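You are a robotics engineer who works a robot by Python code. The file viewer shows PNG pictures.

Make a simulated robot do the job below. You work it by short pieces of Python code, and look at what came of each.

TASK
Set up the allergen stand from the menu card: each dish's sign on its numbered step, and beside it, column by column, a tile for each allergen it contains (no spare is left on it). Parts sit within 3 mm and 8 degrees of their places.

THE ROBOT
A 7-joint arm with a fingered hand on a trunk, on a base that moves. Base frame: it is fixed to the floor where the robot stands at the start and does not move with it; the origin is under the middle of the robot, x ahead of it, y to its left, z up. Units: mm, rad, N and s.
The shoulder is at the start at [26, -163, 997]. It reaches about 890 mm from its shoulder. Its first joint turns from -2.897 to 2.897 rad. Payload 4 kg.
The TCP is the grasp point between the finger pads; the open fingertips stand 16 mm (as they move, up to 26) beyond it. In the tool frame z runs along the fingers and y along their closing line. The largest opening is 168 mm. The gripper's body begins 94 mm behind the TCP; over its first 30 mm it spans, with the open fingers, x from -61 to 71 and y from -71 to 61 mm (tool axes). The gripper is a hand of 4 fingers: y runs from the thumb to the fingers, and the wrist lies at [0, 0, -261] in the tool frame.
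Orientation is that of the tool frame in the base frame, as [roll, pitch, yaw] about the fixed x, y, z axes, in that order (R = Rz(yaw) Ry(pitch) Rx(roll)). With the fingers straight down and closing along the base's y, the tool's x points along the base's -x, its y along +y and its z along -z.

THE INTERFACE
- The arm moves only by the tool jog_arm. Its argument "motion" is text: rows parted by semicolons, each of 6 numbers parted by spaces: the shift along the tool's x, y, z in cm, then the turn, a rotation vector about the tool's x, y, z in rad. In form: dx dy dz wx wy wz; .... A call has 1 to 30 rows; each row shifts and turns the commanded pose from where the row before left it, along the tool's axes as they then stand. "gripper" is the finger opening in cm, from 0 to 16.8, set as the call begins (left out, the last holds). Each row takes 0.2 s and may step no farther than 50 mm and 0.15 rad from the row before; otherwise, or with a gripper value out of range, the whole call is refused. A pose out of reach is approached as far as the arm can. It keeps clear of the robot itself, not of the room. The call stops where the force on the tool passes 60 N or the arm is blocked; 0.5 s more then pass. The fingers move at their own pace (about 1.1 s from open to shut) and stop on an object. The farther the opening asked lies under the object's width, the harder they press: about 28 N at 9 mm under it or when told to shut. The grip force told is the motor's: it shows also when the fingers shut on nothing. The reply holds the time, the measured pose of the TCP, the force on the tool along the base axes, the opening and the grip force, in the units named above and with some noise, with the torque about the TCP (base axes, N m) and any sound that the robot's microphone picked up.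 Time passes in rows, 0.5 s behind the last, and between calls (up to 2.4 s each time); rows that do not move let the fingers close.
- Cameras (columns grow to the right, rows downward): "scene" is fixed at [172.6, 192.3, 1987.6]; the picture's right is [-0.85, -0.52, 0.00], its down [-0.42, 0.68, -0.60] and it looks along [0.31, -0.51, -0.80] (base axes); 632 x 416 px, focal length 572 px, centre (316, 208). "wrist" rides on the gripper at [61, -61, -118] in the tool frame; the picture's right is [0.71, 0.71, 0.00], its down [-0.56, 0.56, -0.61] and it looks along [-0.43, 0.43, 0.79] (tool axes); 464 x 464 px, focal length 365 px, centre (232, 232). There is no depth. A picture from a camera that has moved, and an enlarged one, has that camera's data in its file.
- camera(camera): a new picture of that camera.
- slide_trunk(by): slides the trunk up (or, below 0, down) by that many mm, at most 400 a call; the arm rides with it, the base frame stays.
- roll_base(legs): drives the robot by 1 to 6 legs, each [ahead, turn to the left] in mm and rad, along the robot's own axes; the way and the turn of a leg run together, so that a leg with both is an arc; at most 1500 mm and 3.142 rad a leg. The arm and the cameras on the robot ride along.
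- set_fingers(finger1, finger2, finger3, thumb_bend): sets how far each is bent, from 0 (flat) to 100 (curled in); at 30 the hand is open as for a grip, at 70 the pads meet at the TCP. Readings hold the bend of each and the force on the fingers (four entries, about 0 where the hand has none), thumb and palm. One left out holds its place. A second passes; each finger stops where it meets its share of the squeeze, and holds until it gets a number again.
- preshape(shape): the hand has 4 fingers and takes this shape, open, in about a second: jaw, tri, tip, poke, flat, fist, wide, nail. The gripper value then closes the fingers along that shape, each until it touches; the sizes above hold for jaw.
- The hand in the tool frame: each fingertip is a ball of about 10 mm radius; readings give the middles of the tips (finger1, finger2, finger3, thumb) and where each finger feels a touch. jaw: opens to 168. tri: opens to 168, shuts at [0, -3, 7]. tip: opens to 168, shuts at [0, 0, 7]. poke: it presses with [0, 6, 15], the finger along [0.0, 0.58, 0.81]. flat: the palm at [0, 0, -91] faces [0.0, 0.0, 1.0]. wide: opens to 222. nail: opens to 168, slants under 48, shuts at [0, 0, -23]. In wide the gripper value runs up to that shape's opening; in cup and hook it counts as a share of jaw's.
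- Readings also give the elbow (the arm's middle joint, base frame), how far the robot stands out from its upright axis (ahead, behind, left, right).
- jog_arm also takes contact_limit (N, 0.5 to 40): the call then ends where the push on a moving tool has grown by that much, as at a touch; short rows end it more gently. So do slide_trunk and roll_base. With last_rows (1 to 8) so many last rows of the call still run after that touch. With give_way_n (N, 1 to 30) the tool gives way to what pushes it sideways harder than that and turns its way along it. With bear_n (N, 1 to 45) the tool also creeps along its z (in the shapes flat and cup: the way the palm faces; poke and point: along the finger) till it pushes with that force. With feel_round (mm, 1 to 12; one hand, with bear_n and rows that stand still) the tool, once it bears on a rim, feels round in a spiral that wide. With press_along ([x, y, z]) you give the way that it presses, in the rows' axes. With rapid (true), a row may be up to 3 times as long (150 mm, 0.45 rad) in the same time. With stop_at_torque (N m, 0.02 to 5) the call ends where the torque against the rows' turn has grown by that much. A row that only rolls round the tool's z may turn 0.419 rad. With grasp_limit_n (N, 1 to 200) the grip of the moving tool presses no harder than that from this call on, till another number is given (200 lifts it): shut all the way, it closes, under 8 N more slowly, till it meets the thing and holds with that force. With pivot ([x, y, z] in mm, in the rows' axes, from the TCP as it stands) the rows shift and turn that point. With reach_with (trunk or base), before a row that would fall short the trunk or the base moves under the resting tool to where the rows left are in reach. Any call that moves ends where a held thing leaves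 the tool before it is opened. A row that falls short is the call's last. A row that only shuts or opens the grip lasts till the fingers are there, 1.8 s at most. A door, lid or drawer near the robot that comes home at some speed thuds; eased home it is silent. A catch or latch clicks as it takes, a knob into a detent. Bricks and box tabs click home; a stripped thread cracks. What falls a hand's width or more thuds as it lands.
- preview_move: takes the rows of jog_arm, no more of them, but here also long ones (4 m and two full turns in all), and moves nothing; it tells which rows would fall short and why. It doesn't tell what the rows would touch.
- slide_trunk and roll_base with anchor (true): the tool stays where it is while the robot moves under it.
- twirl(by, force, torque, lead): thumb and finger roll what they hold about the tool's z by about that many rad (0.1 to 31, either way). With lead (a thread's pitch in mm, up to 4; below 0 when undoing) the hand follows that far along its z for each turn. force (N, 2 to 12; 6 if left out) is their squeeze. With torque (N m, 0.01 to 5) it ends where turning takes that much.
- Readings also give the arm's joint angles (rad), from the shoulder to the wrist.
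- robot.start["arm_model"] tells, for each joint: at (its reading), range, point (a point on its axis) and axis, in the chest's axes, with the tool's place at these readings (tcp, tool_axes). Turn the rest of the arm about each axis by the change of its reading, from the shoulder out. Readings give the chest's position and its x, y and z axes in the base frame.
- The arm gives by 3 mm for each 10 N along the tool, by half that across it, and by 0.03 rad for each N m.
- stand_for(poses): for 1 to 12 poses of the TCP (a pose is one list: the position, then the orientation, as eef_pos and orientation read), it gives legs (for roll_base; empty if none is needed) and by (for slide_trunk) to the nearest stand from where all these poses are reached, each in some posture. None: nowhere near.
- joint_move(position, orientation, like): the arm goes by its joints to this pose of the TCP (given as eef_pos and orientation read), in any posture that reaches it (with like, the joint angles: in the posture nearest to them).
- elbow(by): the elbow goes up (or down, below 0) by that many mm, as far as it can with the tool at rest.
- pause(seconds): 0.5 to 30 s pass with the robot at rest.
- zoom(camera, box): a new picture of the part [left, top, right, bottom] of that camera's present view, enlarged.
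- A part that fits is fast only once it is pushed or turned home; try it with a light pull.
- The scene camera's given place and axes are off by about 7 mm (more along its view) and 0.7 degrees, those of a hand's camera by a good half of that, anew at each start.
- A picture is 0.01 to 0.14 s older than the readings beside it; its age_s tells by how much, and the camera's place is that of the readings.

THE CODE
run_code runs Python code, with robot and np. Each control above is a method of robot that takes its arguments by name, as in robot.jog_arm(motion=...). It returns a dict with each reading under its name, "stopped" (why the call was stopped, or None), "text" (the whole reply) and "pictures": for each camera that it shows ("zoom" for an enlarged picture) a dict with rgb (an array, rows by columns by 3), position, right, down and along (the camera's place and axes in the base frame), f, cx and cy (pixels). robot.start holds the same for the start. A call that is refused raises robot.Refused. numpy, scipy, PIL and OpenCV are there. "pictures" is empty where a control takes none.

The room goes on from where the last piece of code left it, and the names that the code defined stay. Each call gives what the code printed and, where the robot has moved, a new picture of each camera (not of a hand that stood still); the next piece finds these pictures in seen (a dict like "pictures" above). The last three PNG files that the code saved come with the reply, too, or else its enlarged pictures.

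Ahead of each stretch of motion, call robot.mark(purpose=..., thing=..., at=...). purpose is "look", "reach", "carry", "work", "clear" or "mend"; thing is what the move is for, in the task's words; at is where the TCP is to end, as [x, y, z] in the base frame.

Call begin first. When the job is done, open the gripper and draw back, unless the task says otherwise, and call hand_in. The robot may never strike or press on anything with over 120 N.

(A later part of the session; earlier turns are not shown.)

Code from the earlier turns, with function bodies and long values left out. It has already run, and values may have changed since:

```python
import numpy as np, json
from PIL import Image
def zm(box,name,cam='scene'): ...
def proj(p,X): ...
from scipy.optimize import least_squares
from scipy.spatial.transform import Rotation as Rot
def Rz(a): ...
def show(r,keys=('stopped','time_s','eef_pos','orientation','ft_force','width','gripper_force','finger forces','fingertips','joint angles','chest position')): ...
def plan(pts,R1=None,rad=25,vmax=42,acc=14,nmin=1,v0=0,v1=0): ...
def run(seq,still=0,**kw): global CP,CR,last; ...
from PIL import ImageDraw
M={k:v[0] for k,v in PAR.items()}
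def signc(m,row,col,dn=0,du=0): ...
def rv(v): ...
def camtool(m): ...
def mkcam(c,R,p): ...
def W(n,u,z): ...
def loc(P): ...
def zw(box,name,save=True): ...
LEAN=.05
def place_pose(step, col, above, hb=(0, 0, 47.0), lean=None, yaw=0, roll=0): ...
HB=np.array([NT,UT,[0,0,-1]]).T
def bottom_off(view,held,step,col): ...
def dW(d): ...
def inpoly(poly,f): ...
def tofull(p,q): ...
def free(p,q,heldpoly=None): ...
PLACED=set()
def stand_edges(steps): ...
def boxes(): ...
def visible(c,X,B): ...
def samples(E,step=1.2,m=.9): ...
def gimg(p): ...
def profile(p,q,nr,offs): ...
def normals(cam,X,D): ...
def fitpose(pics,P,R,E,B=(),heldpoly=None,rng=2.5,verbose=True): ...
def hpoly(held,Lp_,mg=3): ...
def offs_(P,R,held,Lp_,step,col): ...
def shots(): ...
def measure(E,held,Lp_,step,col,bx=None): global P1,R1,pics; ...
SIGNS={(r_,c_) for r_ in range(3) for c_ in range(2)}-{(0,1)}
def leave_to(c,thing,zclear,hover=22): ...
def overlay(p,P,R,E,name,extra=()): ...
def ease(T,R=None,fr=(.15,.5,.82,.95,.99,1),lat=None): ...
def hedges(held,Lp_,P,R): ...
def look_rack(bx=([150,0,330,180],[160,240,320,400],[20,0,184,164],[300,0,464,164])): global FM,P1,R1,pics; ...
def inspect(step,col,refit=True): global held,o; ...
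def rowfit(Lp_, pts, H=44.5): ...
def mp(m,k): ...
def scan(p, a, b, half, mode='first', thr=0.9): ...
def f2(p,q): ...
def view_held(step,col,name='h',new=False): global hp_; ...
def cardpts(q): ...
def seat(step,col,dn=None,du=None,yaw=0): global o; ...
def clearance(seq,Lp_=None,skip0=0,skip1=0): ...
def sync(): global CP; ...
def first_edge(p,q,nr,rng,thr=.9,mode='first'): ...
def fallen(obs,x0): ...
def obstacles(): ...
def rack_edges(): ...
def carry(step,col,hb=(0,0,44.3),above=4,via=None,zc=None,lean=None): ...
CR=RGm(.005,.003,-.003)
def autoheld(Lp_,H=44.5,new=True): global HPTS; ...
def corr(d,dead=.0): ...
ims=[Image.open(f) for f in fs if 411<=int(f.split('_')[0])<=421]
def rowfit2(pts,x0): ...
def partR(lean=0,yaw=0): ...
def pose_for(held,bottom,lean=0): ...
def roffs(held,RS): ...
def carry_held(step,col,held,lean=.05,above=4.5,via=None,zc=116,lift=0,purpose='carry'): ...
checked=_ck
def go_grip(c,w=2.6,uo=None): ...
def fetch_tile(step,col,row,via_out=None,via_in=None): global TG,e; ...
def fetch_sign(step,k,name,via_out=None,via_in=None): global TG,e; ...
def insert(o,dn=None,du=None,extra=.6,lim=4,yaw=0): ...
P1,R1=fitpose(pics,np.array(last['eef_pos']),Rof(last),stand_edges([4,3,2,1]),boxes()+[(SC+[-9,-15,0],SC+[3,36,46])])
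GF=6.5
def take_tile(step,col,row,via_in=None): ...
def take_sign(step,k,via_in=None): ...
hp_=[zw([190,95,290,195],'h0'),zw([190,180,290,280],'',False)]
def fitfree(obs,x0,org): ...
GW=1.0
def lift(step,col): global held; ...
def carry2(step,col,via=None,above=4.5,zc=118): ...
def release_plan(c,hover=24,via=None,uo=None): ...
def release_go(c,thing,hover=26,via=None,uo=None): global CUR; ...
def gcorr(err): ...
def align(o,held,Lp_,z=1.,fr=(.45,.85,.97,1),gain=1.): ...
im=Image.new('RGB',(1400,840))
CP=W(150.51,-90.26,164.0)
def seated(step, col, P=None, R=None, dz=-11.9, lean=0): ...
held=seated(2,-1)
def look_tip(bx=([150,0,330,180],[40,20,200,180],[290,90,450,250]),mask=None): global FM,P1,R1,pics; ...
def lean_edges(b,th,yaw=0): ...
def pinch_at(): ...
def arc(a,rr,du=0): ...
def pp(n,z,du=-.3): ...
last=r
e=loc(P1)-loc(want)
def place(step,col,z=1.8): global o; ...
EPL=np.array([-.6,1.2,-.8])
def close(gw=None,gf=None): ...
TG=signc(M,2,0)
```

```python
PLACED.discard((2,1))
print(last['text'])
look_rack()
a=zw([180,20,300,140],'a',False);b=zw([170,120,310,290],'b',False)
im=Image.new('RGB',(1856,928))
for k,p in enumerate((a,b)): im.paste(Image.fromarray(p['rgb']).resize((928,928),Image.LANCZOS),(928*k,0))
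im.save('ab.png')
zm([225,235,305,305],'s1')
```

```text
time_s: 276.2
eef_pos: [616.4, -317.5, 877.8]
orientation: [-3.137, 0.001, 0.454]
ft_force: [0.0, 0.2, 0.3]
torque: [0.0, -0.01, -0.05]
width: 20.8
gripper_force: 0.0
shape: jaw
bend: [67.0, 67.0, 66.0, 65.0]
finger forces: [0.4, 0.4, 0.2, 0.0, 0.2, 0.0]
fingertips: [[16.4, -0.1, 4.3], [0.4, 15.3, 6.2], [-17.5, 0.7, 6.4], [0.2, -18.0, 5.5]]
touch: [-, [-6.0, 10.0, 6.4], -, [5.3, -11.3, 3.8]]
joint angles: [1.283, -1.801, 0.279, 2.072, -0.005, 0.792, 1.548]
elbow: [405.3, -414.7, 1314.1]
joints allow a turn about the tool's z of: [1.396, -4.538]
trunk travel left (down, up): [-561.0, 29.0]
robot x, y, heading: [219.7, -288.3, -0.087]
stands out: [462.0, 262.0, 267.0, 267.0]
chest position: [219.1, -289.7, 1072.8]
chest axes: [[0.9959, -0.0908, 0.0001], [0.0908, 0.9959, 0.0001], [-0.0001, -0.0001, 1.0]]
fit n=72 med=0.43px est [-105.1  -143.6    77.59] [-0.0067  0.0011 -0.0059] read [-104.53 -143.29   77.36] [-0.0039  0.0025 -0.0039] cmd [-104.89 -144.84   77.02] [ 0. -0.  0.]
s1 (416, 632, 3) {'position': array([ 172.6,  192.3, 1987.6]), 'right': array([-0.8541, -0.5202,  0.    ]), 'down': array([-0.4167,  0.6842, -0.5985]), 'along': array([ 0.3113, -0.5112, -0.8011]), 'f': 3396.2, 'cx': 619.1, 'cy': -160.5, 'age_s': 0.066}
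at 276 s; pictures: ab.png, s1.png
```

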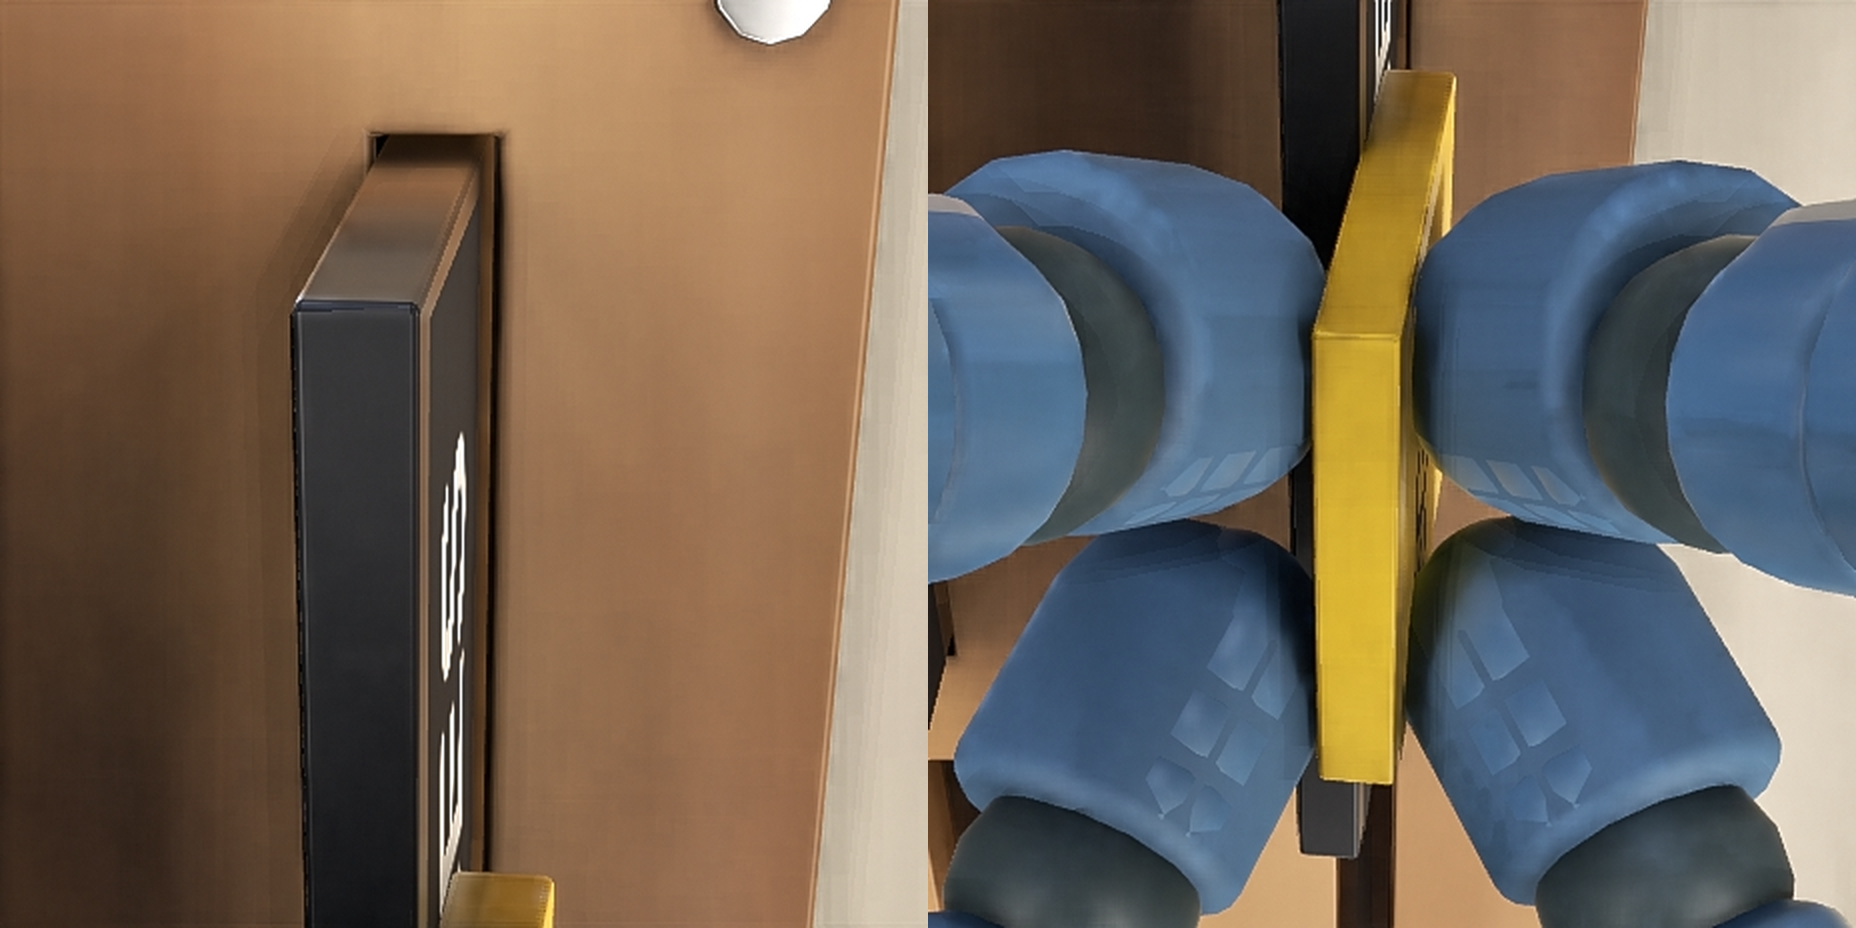

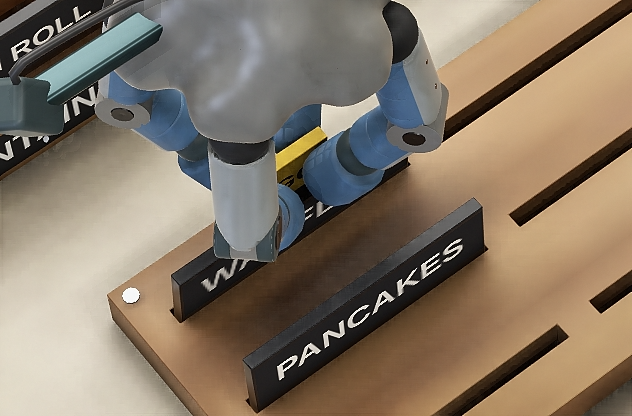

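```python
CUR='EGG tile'
robot.mark(purpose='mend',thing=CUR,at=[float(v) for v in place_pose(2,1,-12,(0,0,42))[0]])
print(close(1.0,GF))
a=zw([190,95,290,195],'a',False);b=zw([190,180,290,280],'b',False);hp_=[a,b]
im=Image.new('RGB',(1856,928))
for k,p in enumerate((a,b)): im.paste(Image.fromarray(p['rgb']).resize((928,928),Image.LANCZOS),(928*k,0))
im.save('ab.png')
```

```text
grip 276.9 20.8 6.4 [2.9, 4.1, 4.2, 2.1] [[9.4, -4.3, 4.8], [-5.6, 9.0, 6.3], [-10.0, 4.8, 4.4], [6.3, -11.1, 4.1]] [[14.2, -0.3, 3.5], [0.3, 14.1, 4.7], [-16.6, -0.3, 5.3], [0.2, -17.2, 4.6]] [0.9, 0.0, -0.6]
False
at 277 s; pictures: scene, wrist, ab.png
```

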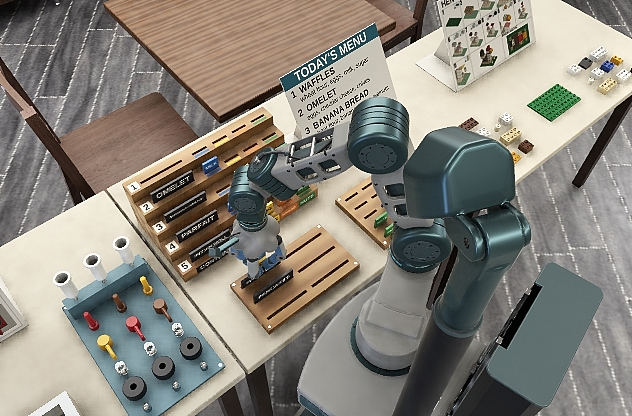

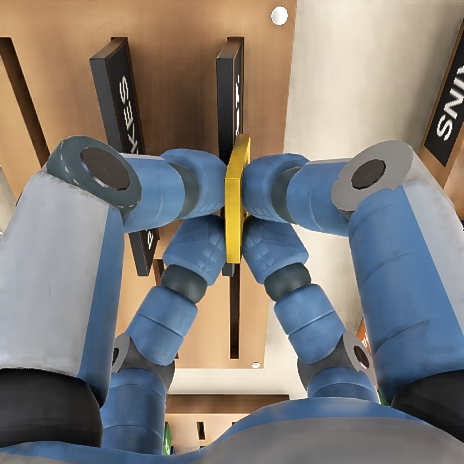

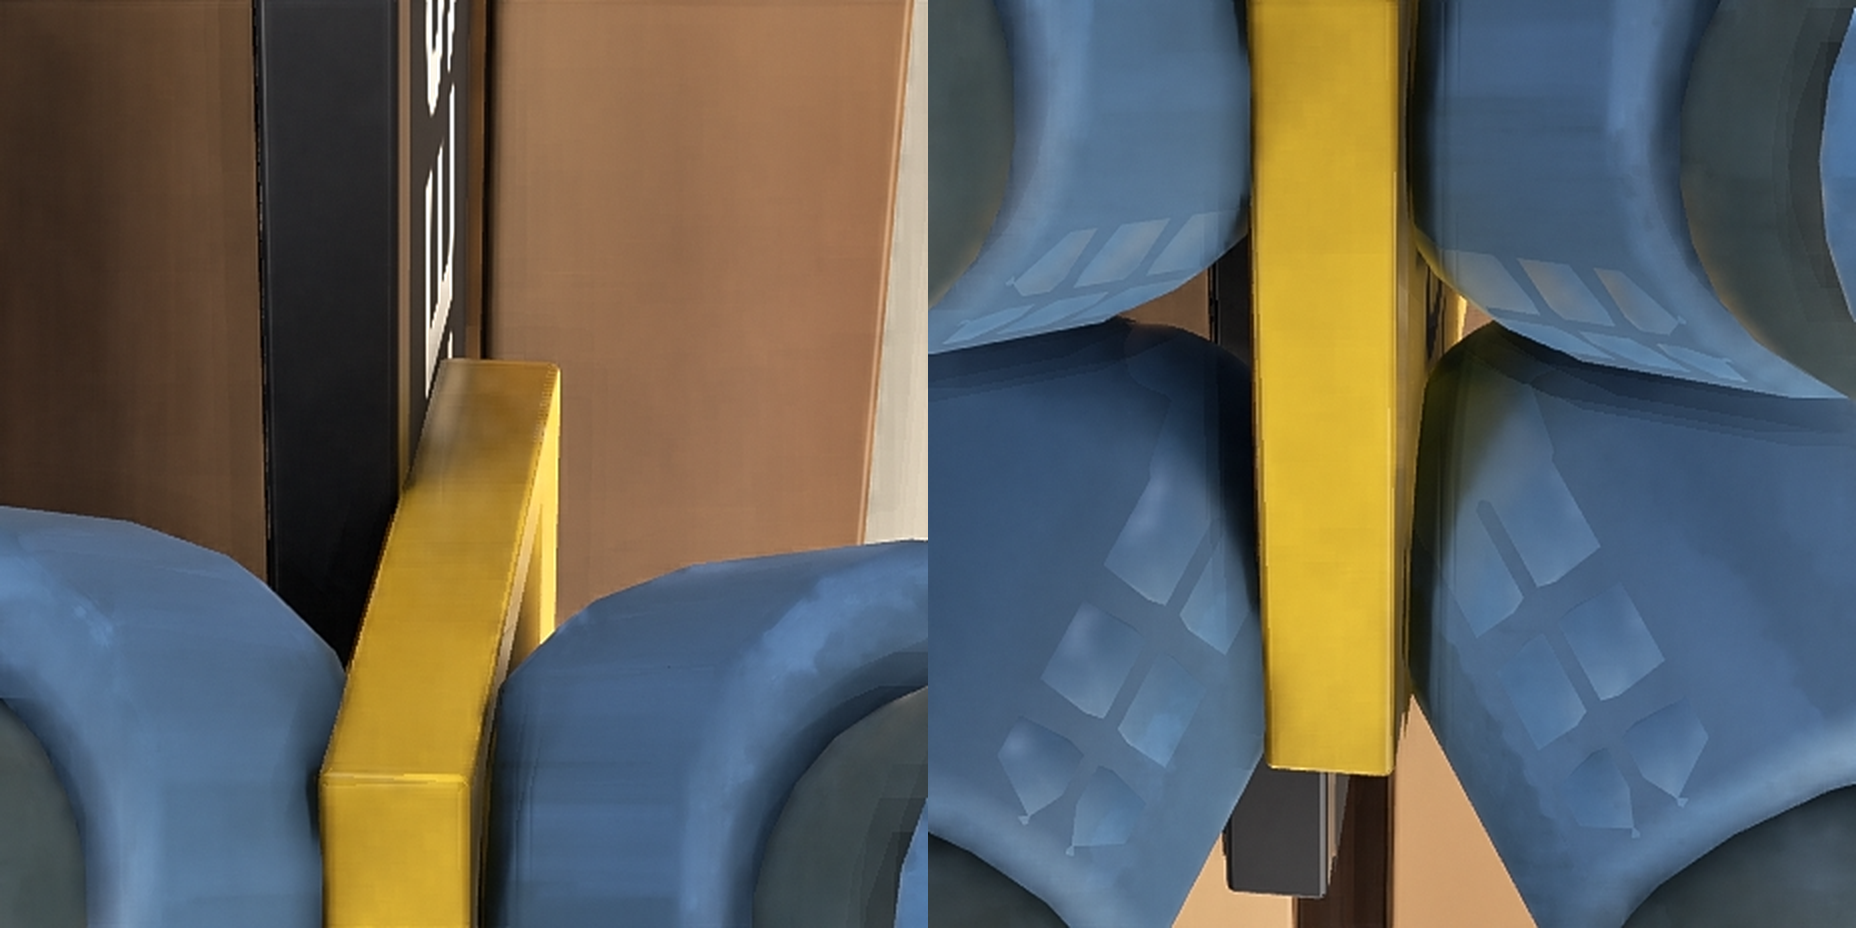

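```python
def rowfit(Lp_,pts,H=44.5):
    c,R=camtool(M);cams=[mkcam(c,R,p) for p in hp_]
    def f(x):
        out=[]
        for i,X,q,w in pts:
            e=proj(cams[i],HB@x[:3]+HB@rv(x[3:6])@np.array(X,float))[0]-np.array(q)/2
            out+=[e['xy'.index(k)]/.7 for k in w]
        return np.r_[out,x[0]/2,x[1]/3,(x[2]-1.5)/3,x[3]/.05,x[4]/.15,x[5]/.03]
    s=least_squares(f,[0,0,-1,0,0,0.],x_scale=[1,1,1,.01,.01,.01]);x=s.x
    print('held',np.round(x,3).tolist(),'res',np.round(s.fun[:-6],1).tolist());return HB@x[:3],HB@rv(x[3:6]),H
held=rowfit(40,[(0,(0,20,-44.5),(500.,361.),'xy'),(0,(0,20,0),(396.,777.),'xy'),(1,(0,-20,0),(402.,773.),'xy')])
t,Rp,H=held;b=HB.T@(t+Rp@np.array([0,0,-H]));print(b)
yw=Rot.from_matrix(HB.T@Rp).as_rotvec()[2]
Ph,Rh=place_pose(2,1,7,(b[0],b[1],-b[2]),LEAN-.01,yaw=-yw*.8+.003);Ph=Ph-dW([-.9,.5,-.2])
pts=[np.r_[CP[:2],M['ZT']+130],np.r_[Ph[:2],Ph[2]+34]-dW([10,0,0]),Ph+[0,0,1.5]]
seq=plan(pts,Rh,rad=[25,26],vmax=34,acc=9)+[(Ph,Rh)]
checked(seq,40,45,8)
r=run(seq);print(len(seq),{k:r.get(k) for k in('time_s','width','finger forces','ft_force','chest position')})
inspect(2,1,refit=False);view_held(2,1,new=True)
```

```text
held [-1.493, 0.87, 2.31, -0.042, -0.118, 0.012] res [-0.0, -0.0, 0.0, 0.0, -0.0, -0.0]
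[  3.76365035  -0.96766386 -41.83991487]
clear [('step2', np.float64(14.6)), ('(2, 0)', np.float64(15.2)), ('step1', np.float64(20.3))] card 123.8
15 {'time_s': 280.4, 'width': 19.4, 'finger forces': [3.0, 5.4, 5.5, 0.0, 3.0, 0.1], 'ft_force': [0.5, 0.1, -0.1], 'chest position': [219.4, -290.3, 1070.6]}
fit n=256 med=0.25px est [ 146.52 -250.75  173.03] [ 0.0341  0.004  -0.0082] read [ 146.07 -251.11  172.96] [ 0.0337  0.0044 -0.0072] cmd [ 148.16 -251.88  173.95] [ 0.04    0.0001 -0.0069]
t 280.4 F [0.5, 0.1, -0.1] offs [[-0.99, 0.77, 5.47], [-0.99, 0.79, 6.25], [-0.98, 0.8, 7.03]]
at 280 s; pictures: scene, wrist, h.png
```

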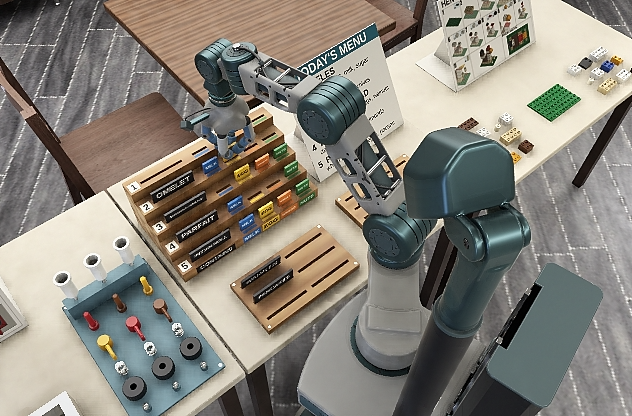

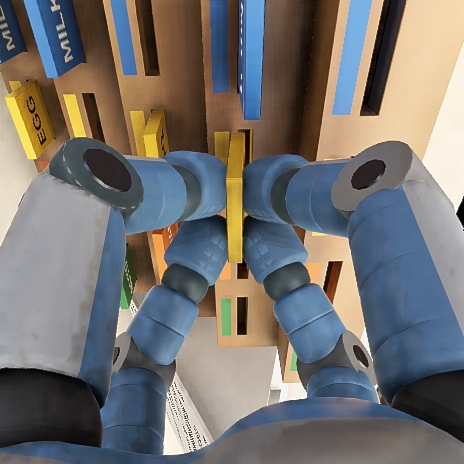

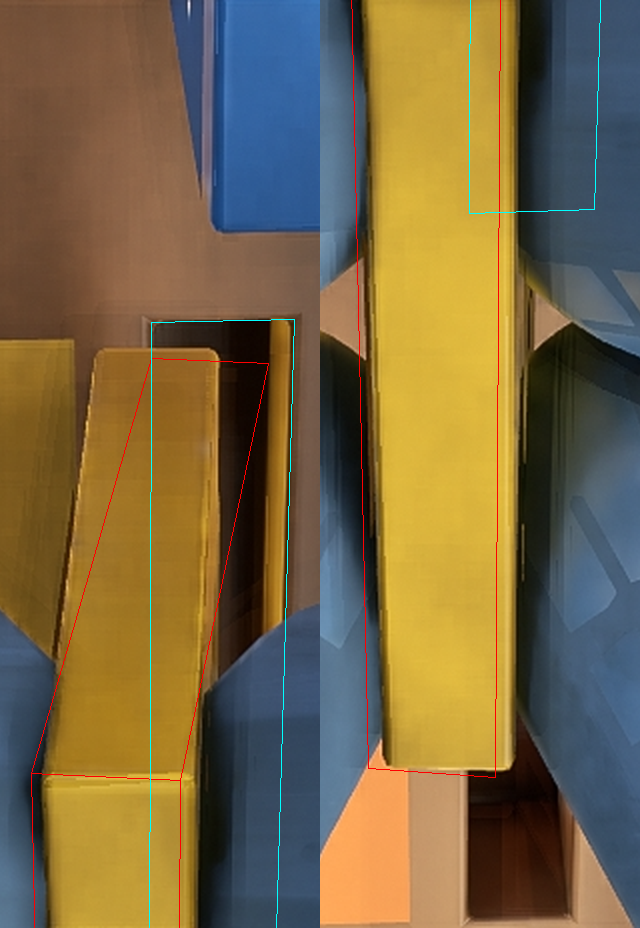

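```python
held=rowfit(40,[(0,(0,20,-44.5),(447.,349.),'xy'),(0,(0,20,0),(412.,779.),'xy'),(1,(0,-20,0),(419.,769.),'xy')])
o=inspect(2,1,refit=False)
e0=loc(P1)-loc(CP);print(e0)
yaw=(o[0,0]-o[2,0])/40
T=CP+dW([-o[1,0]-.7,gcorr(o[1,1]),2.8-o[1,2]])
run(ease(T,Rz(yaw)@CR,fr=(.5,.9,1)));o=inspect(2,1,refit=False);view_held(2,1,new=True);print(loc(P1)-loc(CP))
```

```text
held [-0.794, 0.969, 2.395, -0.03, -0.045, 0.014] res [-0.0, 0.0, 0.0, 0.0, -0.0, -0.0]
fit n=257 med=0.25px est [ 146.53 -250.75  173.02] [ 0.034   0.0039 -0.0082] read [ 146.07 -251.11  172.96] [ 0.0337  0.0044 -0.0072] cmd [ 148.16 -251.88  173.95] [ 0.04    0.0001 -0.0069]
t 280.4 F [0.5, 0.1, -0.1] offs [[-3.61, 1.43, 5.43], [-3.52, 1.44, 5.96], [-3.43, 1.44, 6.49]]
[-1.63  1.13 -0.93]
fit n=264 med=0.25px est [ 148.7  -251.03  169.8 ] [ 0.0346  0.0041 -0.0174] read [ 149.14 -251.12  171.06] [ 0.0344  0.0035 -0.0192] cmd [ 150.98 -252.57  170.79] [ 0.04    0.     -0.0114]
t 281.5 F [1.2, 0.0, -0.9] offs [[-1.23, 1.13, 2.21], [-1.33, 1.14, 2.73], [-1.42, 1.15, 3.25]]
[-2.28  1.54 -0.99]
at 282 s; pictures: scene, wrist, h.png
```

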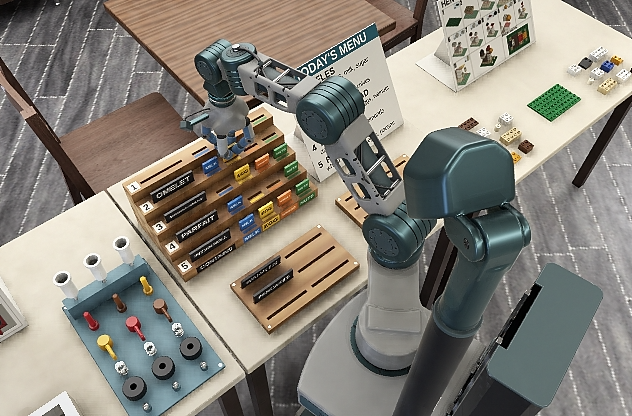

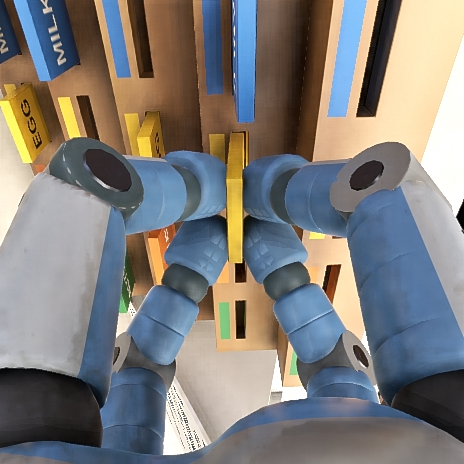

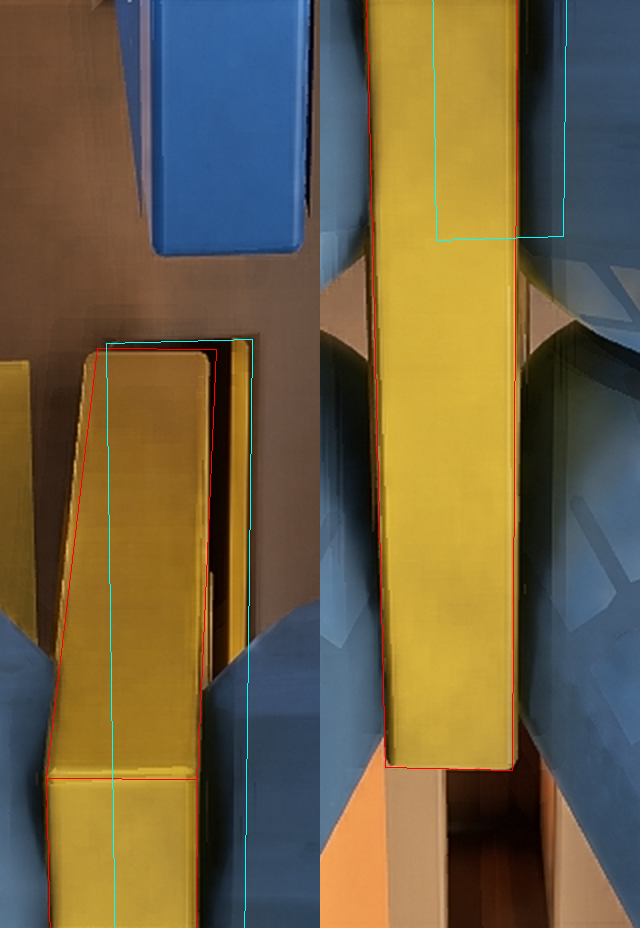

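```python
run(ease(CP+dW([1.6,-.5,-.3]),fr=(.7,1)))
o=inspect(2,1);view_held(2,1,'h');print(loc(P1)-loc(CP))
```

```text
bottom x [436.0, 436.0, 436.0, 436.0, 434.0, 434.0, 433.0, 433.0, 431.0, 431.0] rows [np.float64(132.8), np.float64(263.0), np.float64(177.7)] sides 2
held [-0.663, 1.569, 2.841, -0.043, -0.029, 0.018] res [-0.0, 0.0, -0.1, 0.0, 0.1, -0.1]
fit n=245 med=0.26px est [ 151.53 -251.75  169.18] [ 0.0342  0.0041 -0.0169] read [ 151.84 -252.53  169.46] [ 0.033   0.005  -0.0161] cmd [ 152.58 -253.07  170.49] [ 0.04    0.     -0.0114]
t 282.5 F [0.0, 0.0, 0.7] offs [[0.93, 0.4, 1.73], [0.91, 0.41, 2.53], [0.88, 0.43, 3.33]]
[-1.05  1.32 -1.31]
at 282 s; pictures: scene, wrist, h.png
```

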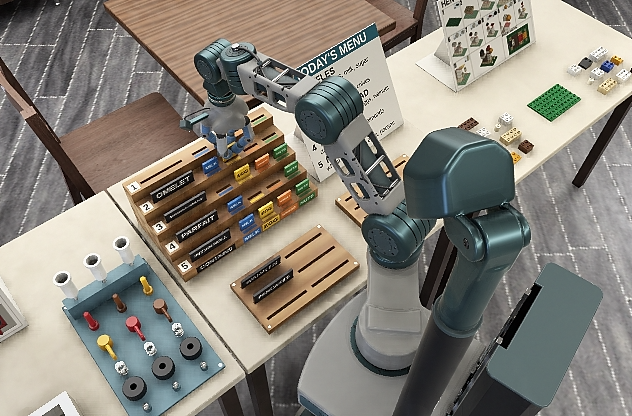

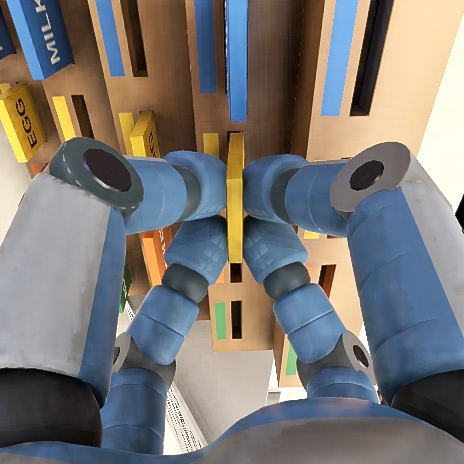

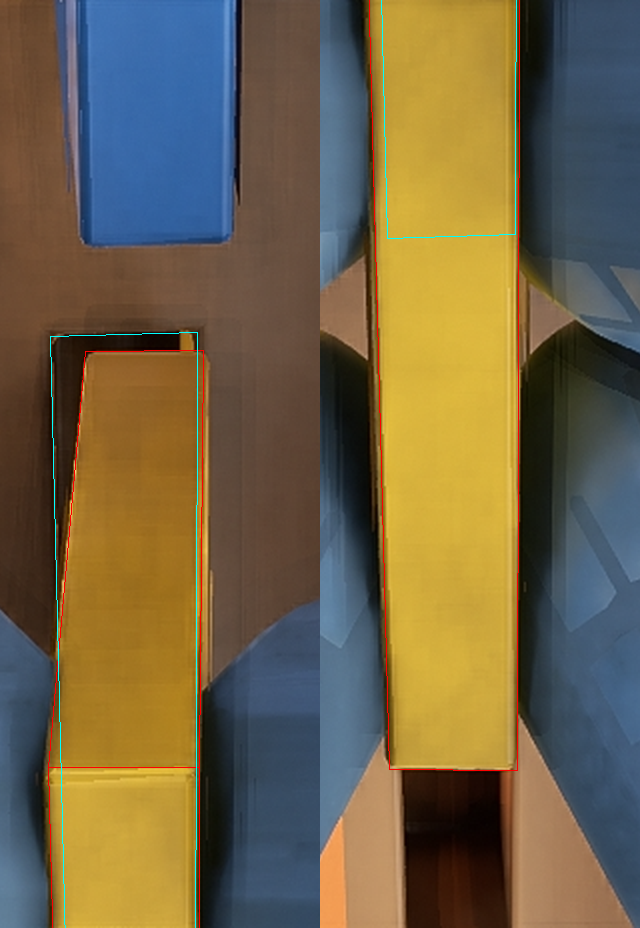

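```python
def let_go(w=2.6):
    robot.mark(purpose='clear',thing=CUR,at=[float(v) for v in CP])
    r=run([],still=1,gripper=w);rad=np.linalg.norm(np.array(r['fingertips'])[:,:2],axis=1)
    print('let go',r['time_s'],r['width'],r['finger forces'],np.round(rad,1),r['ft_force'],r.get('touch'));return rad.mean()>18.8
ok=seat(2,1,dn=-.55,du=-.1);print(ok)
if ok: print(let_go())
```

```text
{'time_s': 284.0, 'ft_force': [0.1, -0.6, 2.5], 'width': 18.9, 'finger forces': [3.6, 6.7, 6.9, 0.0, 3.0, 0.0]}
fit n=268 med=0.26px est [ 150.42 -252.88  154.89] [ 0.0346  0.0036 -0.0177] read [ 150.83 -253.61  155.36] [ 0.033   0.0049 -0.0191] cmd [ 152.03 -253.17  155.36] [ 0.04    0.     -0.0114]
t 284.0 F [0.1, -0.6, 2.5] offs [[-0.14, -0.76, -12.56], [-0.19, -0.74, -11.75], [-0.23, -0.72, -10.94]]
est-cmd [-1.05  1.32 -1.31] [-1.61  0.29 -0.47]
True
let go 285.2 25.2 [0.0, 0.0, 0.0, 0.1, 0.0, 0.0] [20.9 20.4 20.6 19.7] [0.0, -0.6, 0.4] None
True
at 285 s; pictures: scene, wrist, seat.png
```

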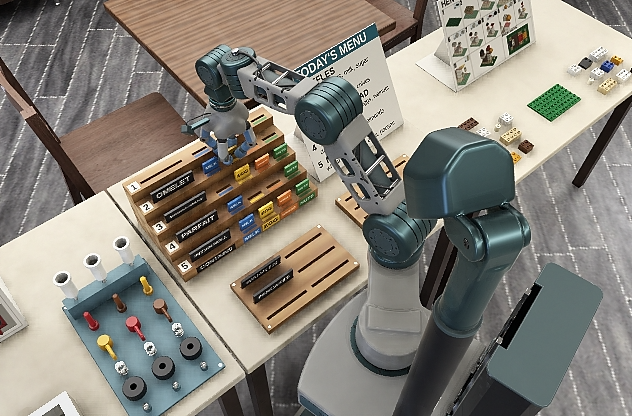

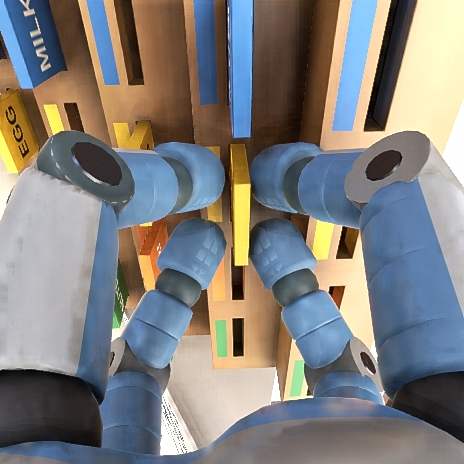

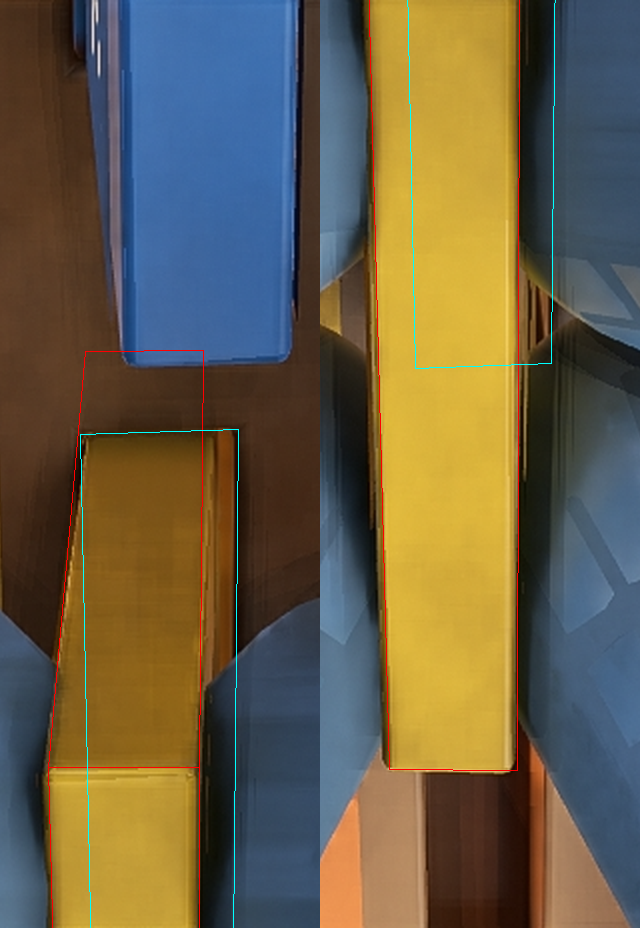

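```python
def release_go(c,thing,hover=26,via=None,uo=None):
    global CUR
    Pg,seq=release_plan(c,hover,via,uo);seq=seq[1:];checked(seq,None,26,5)
    robot.mark(purpose='reach',thing=thing,at=[float(v) for v in Pg]);CUR=thing
    r=run(seq);show(r,('time_s','ft_force','width','finger forces','chest position'))
    assert max(r['finger forces'])<.35 and not r['stopped'];return r
def show_held(Lp_):
    ims=[]
    for p in hp_[:2]:
        ct,Rc=camtool(M);cam=mkcam(ct,Rc,p);im=Image.fromarray(p['rgb']).resize((928,928),Image.LANCZOS);d=ImageDraw.Draw(im)
        for s in hedges(held,Lp_,np.zeros(3),np.eye(3)): d.line([tuple(v) for v in proj(cam,np.array(s))*2],fill='red')
        ims.append(im.crop((290,0,610,928)))
    im=Image.new('RGB',(640,928));im.paste(ims[0],(0,0));im.paste(ims[1],(320,0));im.save('h.png')
TG=signc(M,2,0)+[-.6,0,0]
release_go(TG,'WAFFLES sign',uo=-.2);look_rack()
assert np.abs(loc(P1)-loc(last['eef_pos'])).max()<3.5
p=zw([150,10,330,330],'',False)
def sign_edges(c): 
    f=lambda a,b:W(c[0]+a*2.92,c[1]+b*55,c[2]);return [(f(-1,1),f(1,1)),(f(-1,-1),f(1,-1)),(f(-1,1),f(-1,-1)),(f(1,1),f(1,-1))]
overlay(p,P1,R1,sign_edges(signc(M,2,0)),'ov')
```

```text
clear [('(2, 1)', np.float64(11.8)), ('(2, 0)', np.float64(15.9)), ('rack(2, 0)', np.float64(16.7))] card 123.9
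{'time_s': 288.4, 'ft_force': [0.0, -0.2, 1.2], 'width': 26.5, 'finger forces': [0.0, 0.0, 0.0, 0.0, 0.1, 0.0], 'chest position': [219.2, -290.1, 1073.0]}
fit n=72 med=0.53px est [-107.91 -142.45   79.53] [-0.0078  0.0018 -0.0062] read [-108.08 -142.49   79.26] [-0.0011  0.0011 -0.0029] cmd [-105.49 -144.84   77.02] [-0. -0.  0.]
at 288 s; pictures: scene, wrist, ov.png
```

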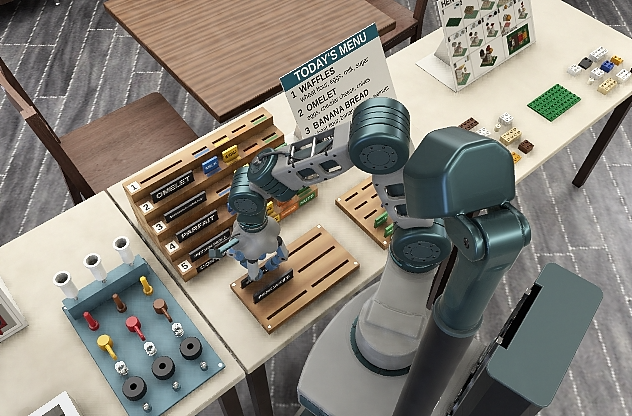

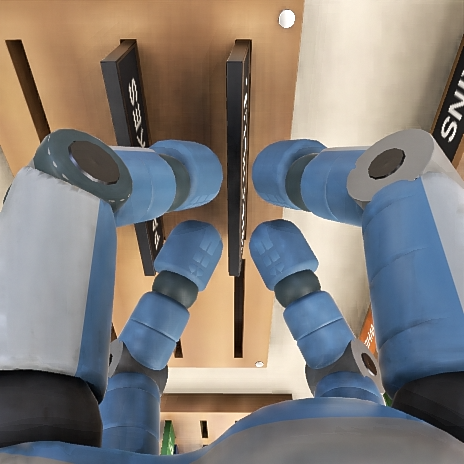

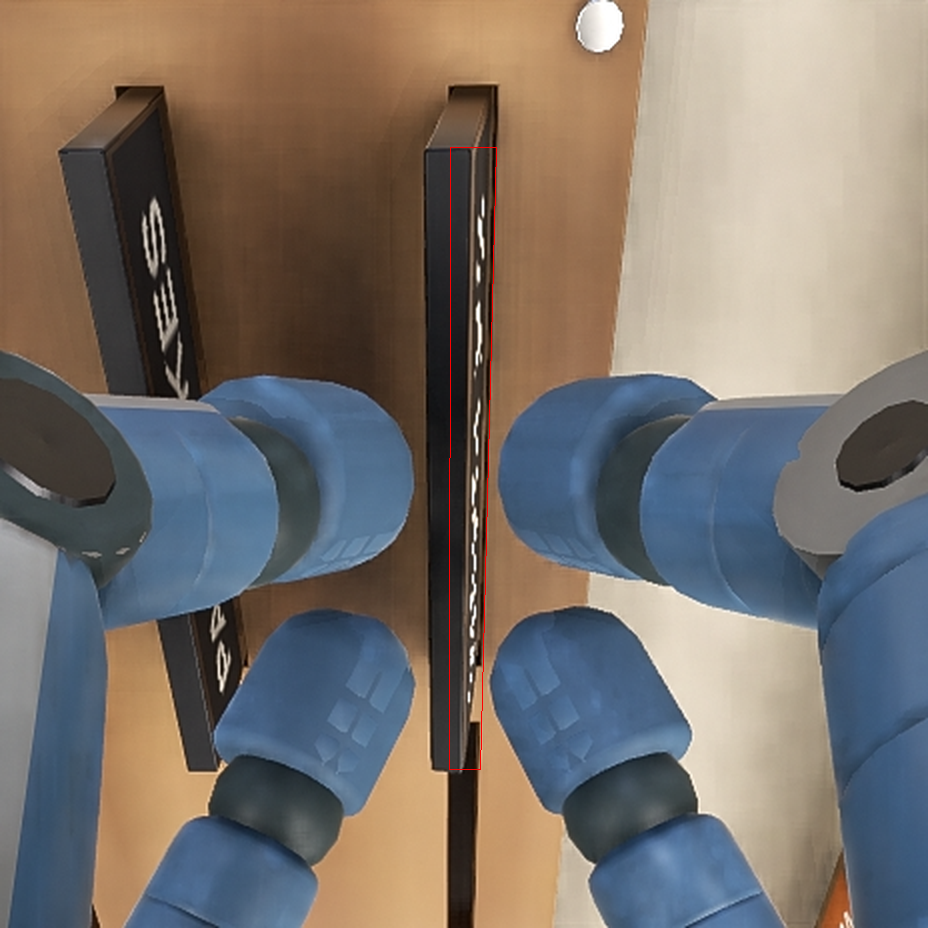

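```python
e=go_grip(TG,w=3.4,uo=-.2)
assert abs(e[0])<1.4 and abs(e[1])<2.2 and -2<e[2]<1.6,'offset'
ok=close(0,8.5);print(ok)
assert min(np.array(last['finger forces'])[[0,1,2,4]])>2.5
SIGNS.discard((2,0))
try: lift(1,-1)
finally: show_held(110)
```

```text
fit n=58 med=0.33px est [-105.47 -144.14   48.38] [-0.0118  0.0026 -0.0061] read [-106.2  -144.91   48.46] [-0.0025  0.0025 -0.0029] cmd [-104.39 -145.83   47.31] [-0. -0.  0.]
err [ 0.82 -0.3  -1.74] est-cmd before [-2.42  2.39  2.51] after [-1.08  1.69  1.07] F [0.4, 0.2, -0.4] [0.0, 0.0, 0.0, 0.0, 0.0, 0.0]
grip 291.3 14.6 8.3 [6.7, 6.8, 7.3, 5.7] [[7.3, -5.3, 6.1], [-5.1, 8.0, 5.9], [-10.0, 4.7, 5.0], [4.9, -10.3, 5.3]] [[13.5, 0.0, 6.5], [0.0, 13.2, 6.2], [-14.7, -0.8, 6.1], [-0.5, -15.4, 6.0]] [0.5, -0.1, -0.8]
True
lifted {'time_s': 292.7, 'width': 14.7, 'finger forces': [6.6, 7.0, 7.3, 0.0, 6.2, 0.0], 'ft_force': [0.4, 0.1, 0.0], 'touch': [[8.5, -4.8, 6.1], [-5.1, 7.9, 5.7], [-9.6, 5.3, 6.3], [5.1, -10.5, 4.6]]}
Traceback (most recent call last):
  File "code96", line 8, in lift
    held=autoheld(110 if col<0 else 40);t,Rp,H=held;x=np.r_[HB.T@t,Rot.from_matrix(HB.T@Rp).as_rotvec()]
  File "code63", line 5, in autoheld
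    with contextlib.redirect_stdout(io.StringIO()): _ah(Lp_,H,new)
                                                    ~~~^^^^^^^^^^^
  File "code57", line 23, in autoheld
    tl=scan(p0,(238,yt-7),(238,yt+7),1.5,'max' if Lp_==40 else 'first');yt=f2(p0,tl)[1]
                                                                           ~~^^^^^^^
  File "code49", line 7, in f2
    def f2(p,q): return tofull(p,np.array(q)/2)
                                 ~~~~~~~~~~~^~
TypeError: unsupported operand type(s) for /: 'NoneType' and 'int'
at 293 s; pictures: scene, wrist, h.png
```

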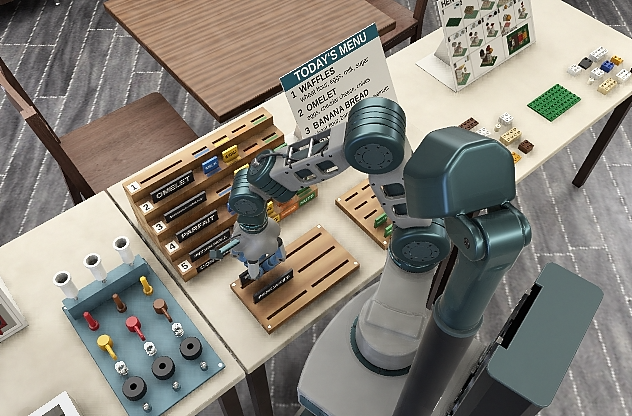

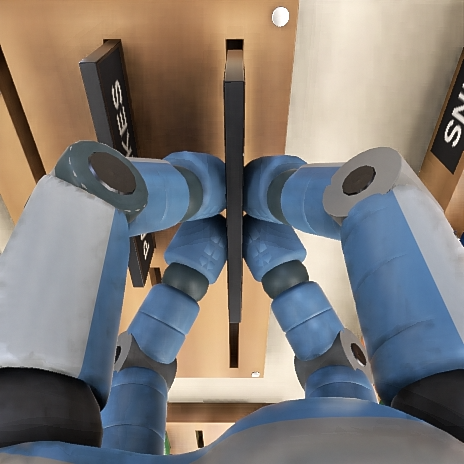

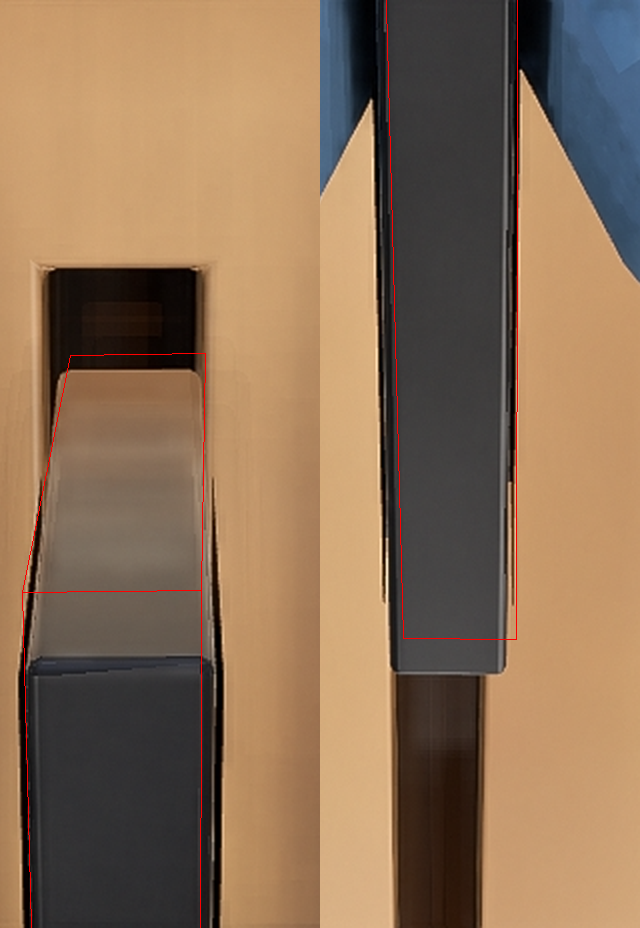

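```python
held=rowfit(110,[(0,(0,55,-44.5),(420.,370.),'xy'),(0,(0,55,0),(410.,665.),'xy'),(1,(0,-55,0),(419.,675.),'xy')])
def carry3(step,col,via=None,above=5.,zc=118,rise=24,lean=None):
    t,Rp,H=held;b=HB.T@(t+Rp@np.array([0,0,-H]));rvv=Rot.from_matrix(HB.T@Rp).as_rotvec()
    Ph,Rh=place_pose(step,col,above,(b[0],b[1],-b[2]),LEAN+.005 if lean is None else lean,yaw=-rvv[2]*.9+.003);Ph=Ph-dW(EPL)
    z1=M['ZT']+zc;z2=max(z1,Ph[2]+rise)
    pts=[np.r_[CP[:2],z1]]+(via or [])+[np.r_[Ph[:2],z2]-dW([6,0,0]),Ph+[0,0,1.5]]
    seq=plan(pts,Rh,rad=[20]+[70]*len(via or [])+[24],vmax=38,acc=10)+[(Ph,Rh)]
    checked(seq,110 if col<0 else 40,22,8)
    r=run(seq);print(len(seq),{k:r.get(k) for k in('time_s','width','finger forces','ft_force','chest position','joint angles')});assert not r['stopped']
EPL=np.array([-.9,.9,-.5])
carry3(1,-1,via=[W(60,-110,205)],above=6,lean=.025)
inspect(1,-1,refit=False);view_held(1,-1,new=True)
```

```text
held [-0.826, 0.54, 5.905, -0.014, -0.015, 0.01] res [-0.0, 0.0, 0.0, -0.0, 0.0, -0.1]
clear [('step1', np.float64(8.0)), ('(2, -1)', np.float64(14.2)), ('(2, 0)', np.float64(25.6))] card 266.4
15 {'time_s': 296.4, 'width': 14.3, 'finger forces': [7.5, 7.0, 7.4, 0.0, 7.1, 0.1], 'ft_force': [0.2, -0.8, -0.3], 'chest position': [219.0, -288.7, 1079.0], 'joint angles': [0.534, -0.717, 0.817, 0.778, 0.223, 1.525, 0.986]}
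fit n=250 med=0.20px est [197.31 -88.69 199.95] [ 0.0228 -0.0012 -0.0029] read [198.06 -91.39 200.46] [ 0.023  0.001 -0.004] cmd [197.78 -90.11 200.19] [ 0.025   0.0001 -0.0059]
t 296.4 F [0.2, -0.8, -0.3] offs [[-0.02, 0.46, 5.41], [0.34, 0.47, 6.25], [0.7, 0.48, 7.09]]
at 296 s; pictures: scene, wrist, h.png
```

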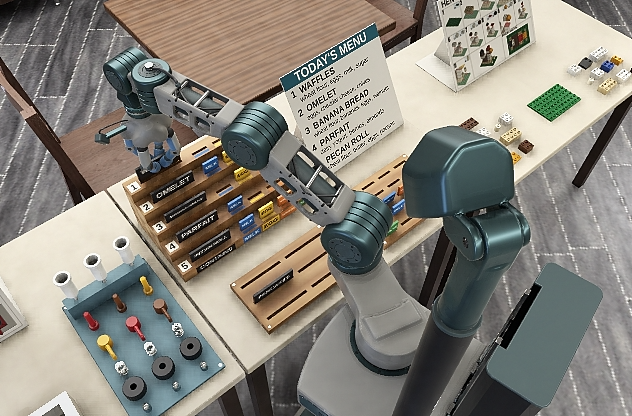

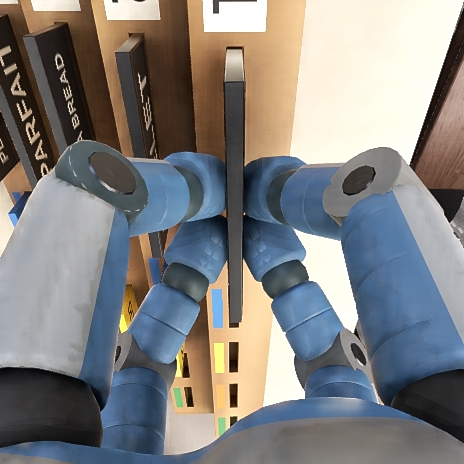

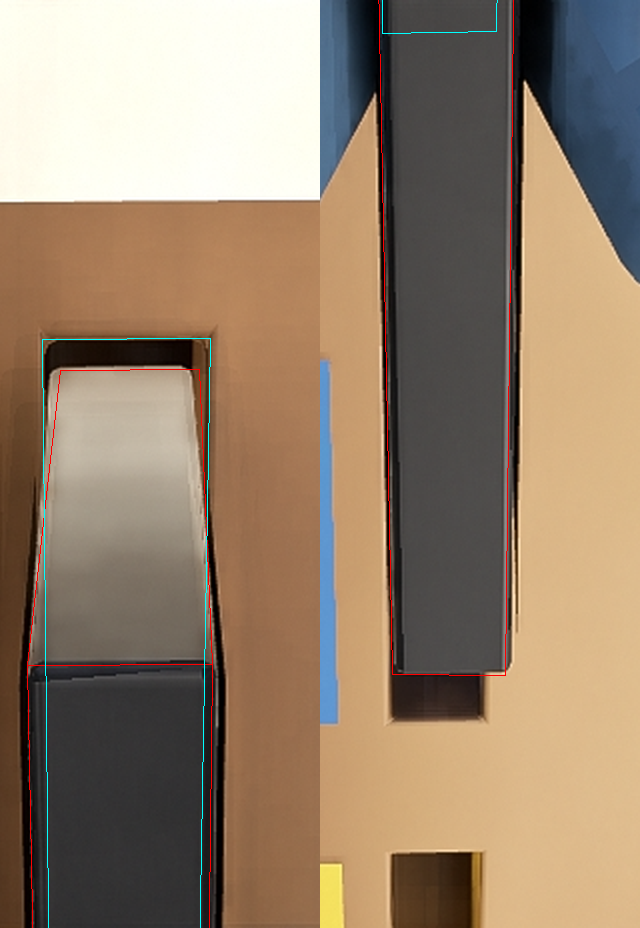

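```python
held=rowfit(110,[(0,(0,55,-44.5),(411.,366.),'xy'),(0,(0,55,0),(412.,668.),'xy'),(1,(0,-55,0),(423.,672.),'xy')])
o=inspect(1,-1,refit=False)
yaw=(o[0,0]-o[2,0])/110
run(ease(CP+dW([-o[1,0]*.7,.4,3.0-o[1,2]]),Rz(yaw)@CR,fr=(.6,.95,1)))
o=inspect(1,-1,refit=False);view_held(1,-1,new=True);print(loc(P1)-loc(CP))
```

```text
held [-0.692, 0.547, 5.989, -0.009, -0.005, 0.011] res [0.0, 0.0, 0.0, -0.0, -0.0, -0.1]
fit n=246 med=0.21px est [197.32 -88.7  199.96] [ 0.0227 -0.0011 -0.0029] read [198.06 -91.39 200.46] [ 0.023  0.001 -0.004] cmd [197.78 -90.11 200.19] [ 0.025   0.0001 -0.0059]
t 296.4 F [0.2, -0.8, -0.3] offs [[-0.4, 0.68, 5.76], [0.04, 0.69, 6.33], [0.47, 0.69, 6.89]]
fit n=249 med=0.24px est [197.36 -88.38 196.19] [ 0.0212 -0.0033 -0.0118] read [198.2  -89.02 196.36] [ 0.0202 -0.002  -0.012 ] cmd [197.75 -89.71 196.86] [ 0.025  -0.     -0.0138]
t 297.6 F [-0.3, 0.0, -0.1] offs [[0.07, 0.93, 1.89], [0.02, 0.93, 2.57], [-0.03, 0.94, 3.24]]
[-0.39  1.33 -0.67]
at 298 s; pictures: scene, wrist, h.png
```

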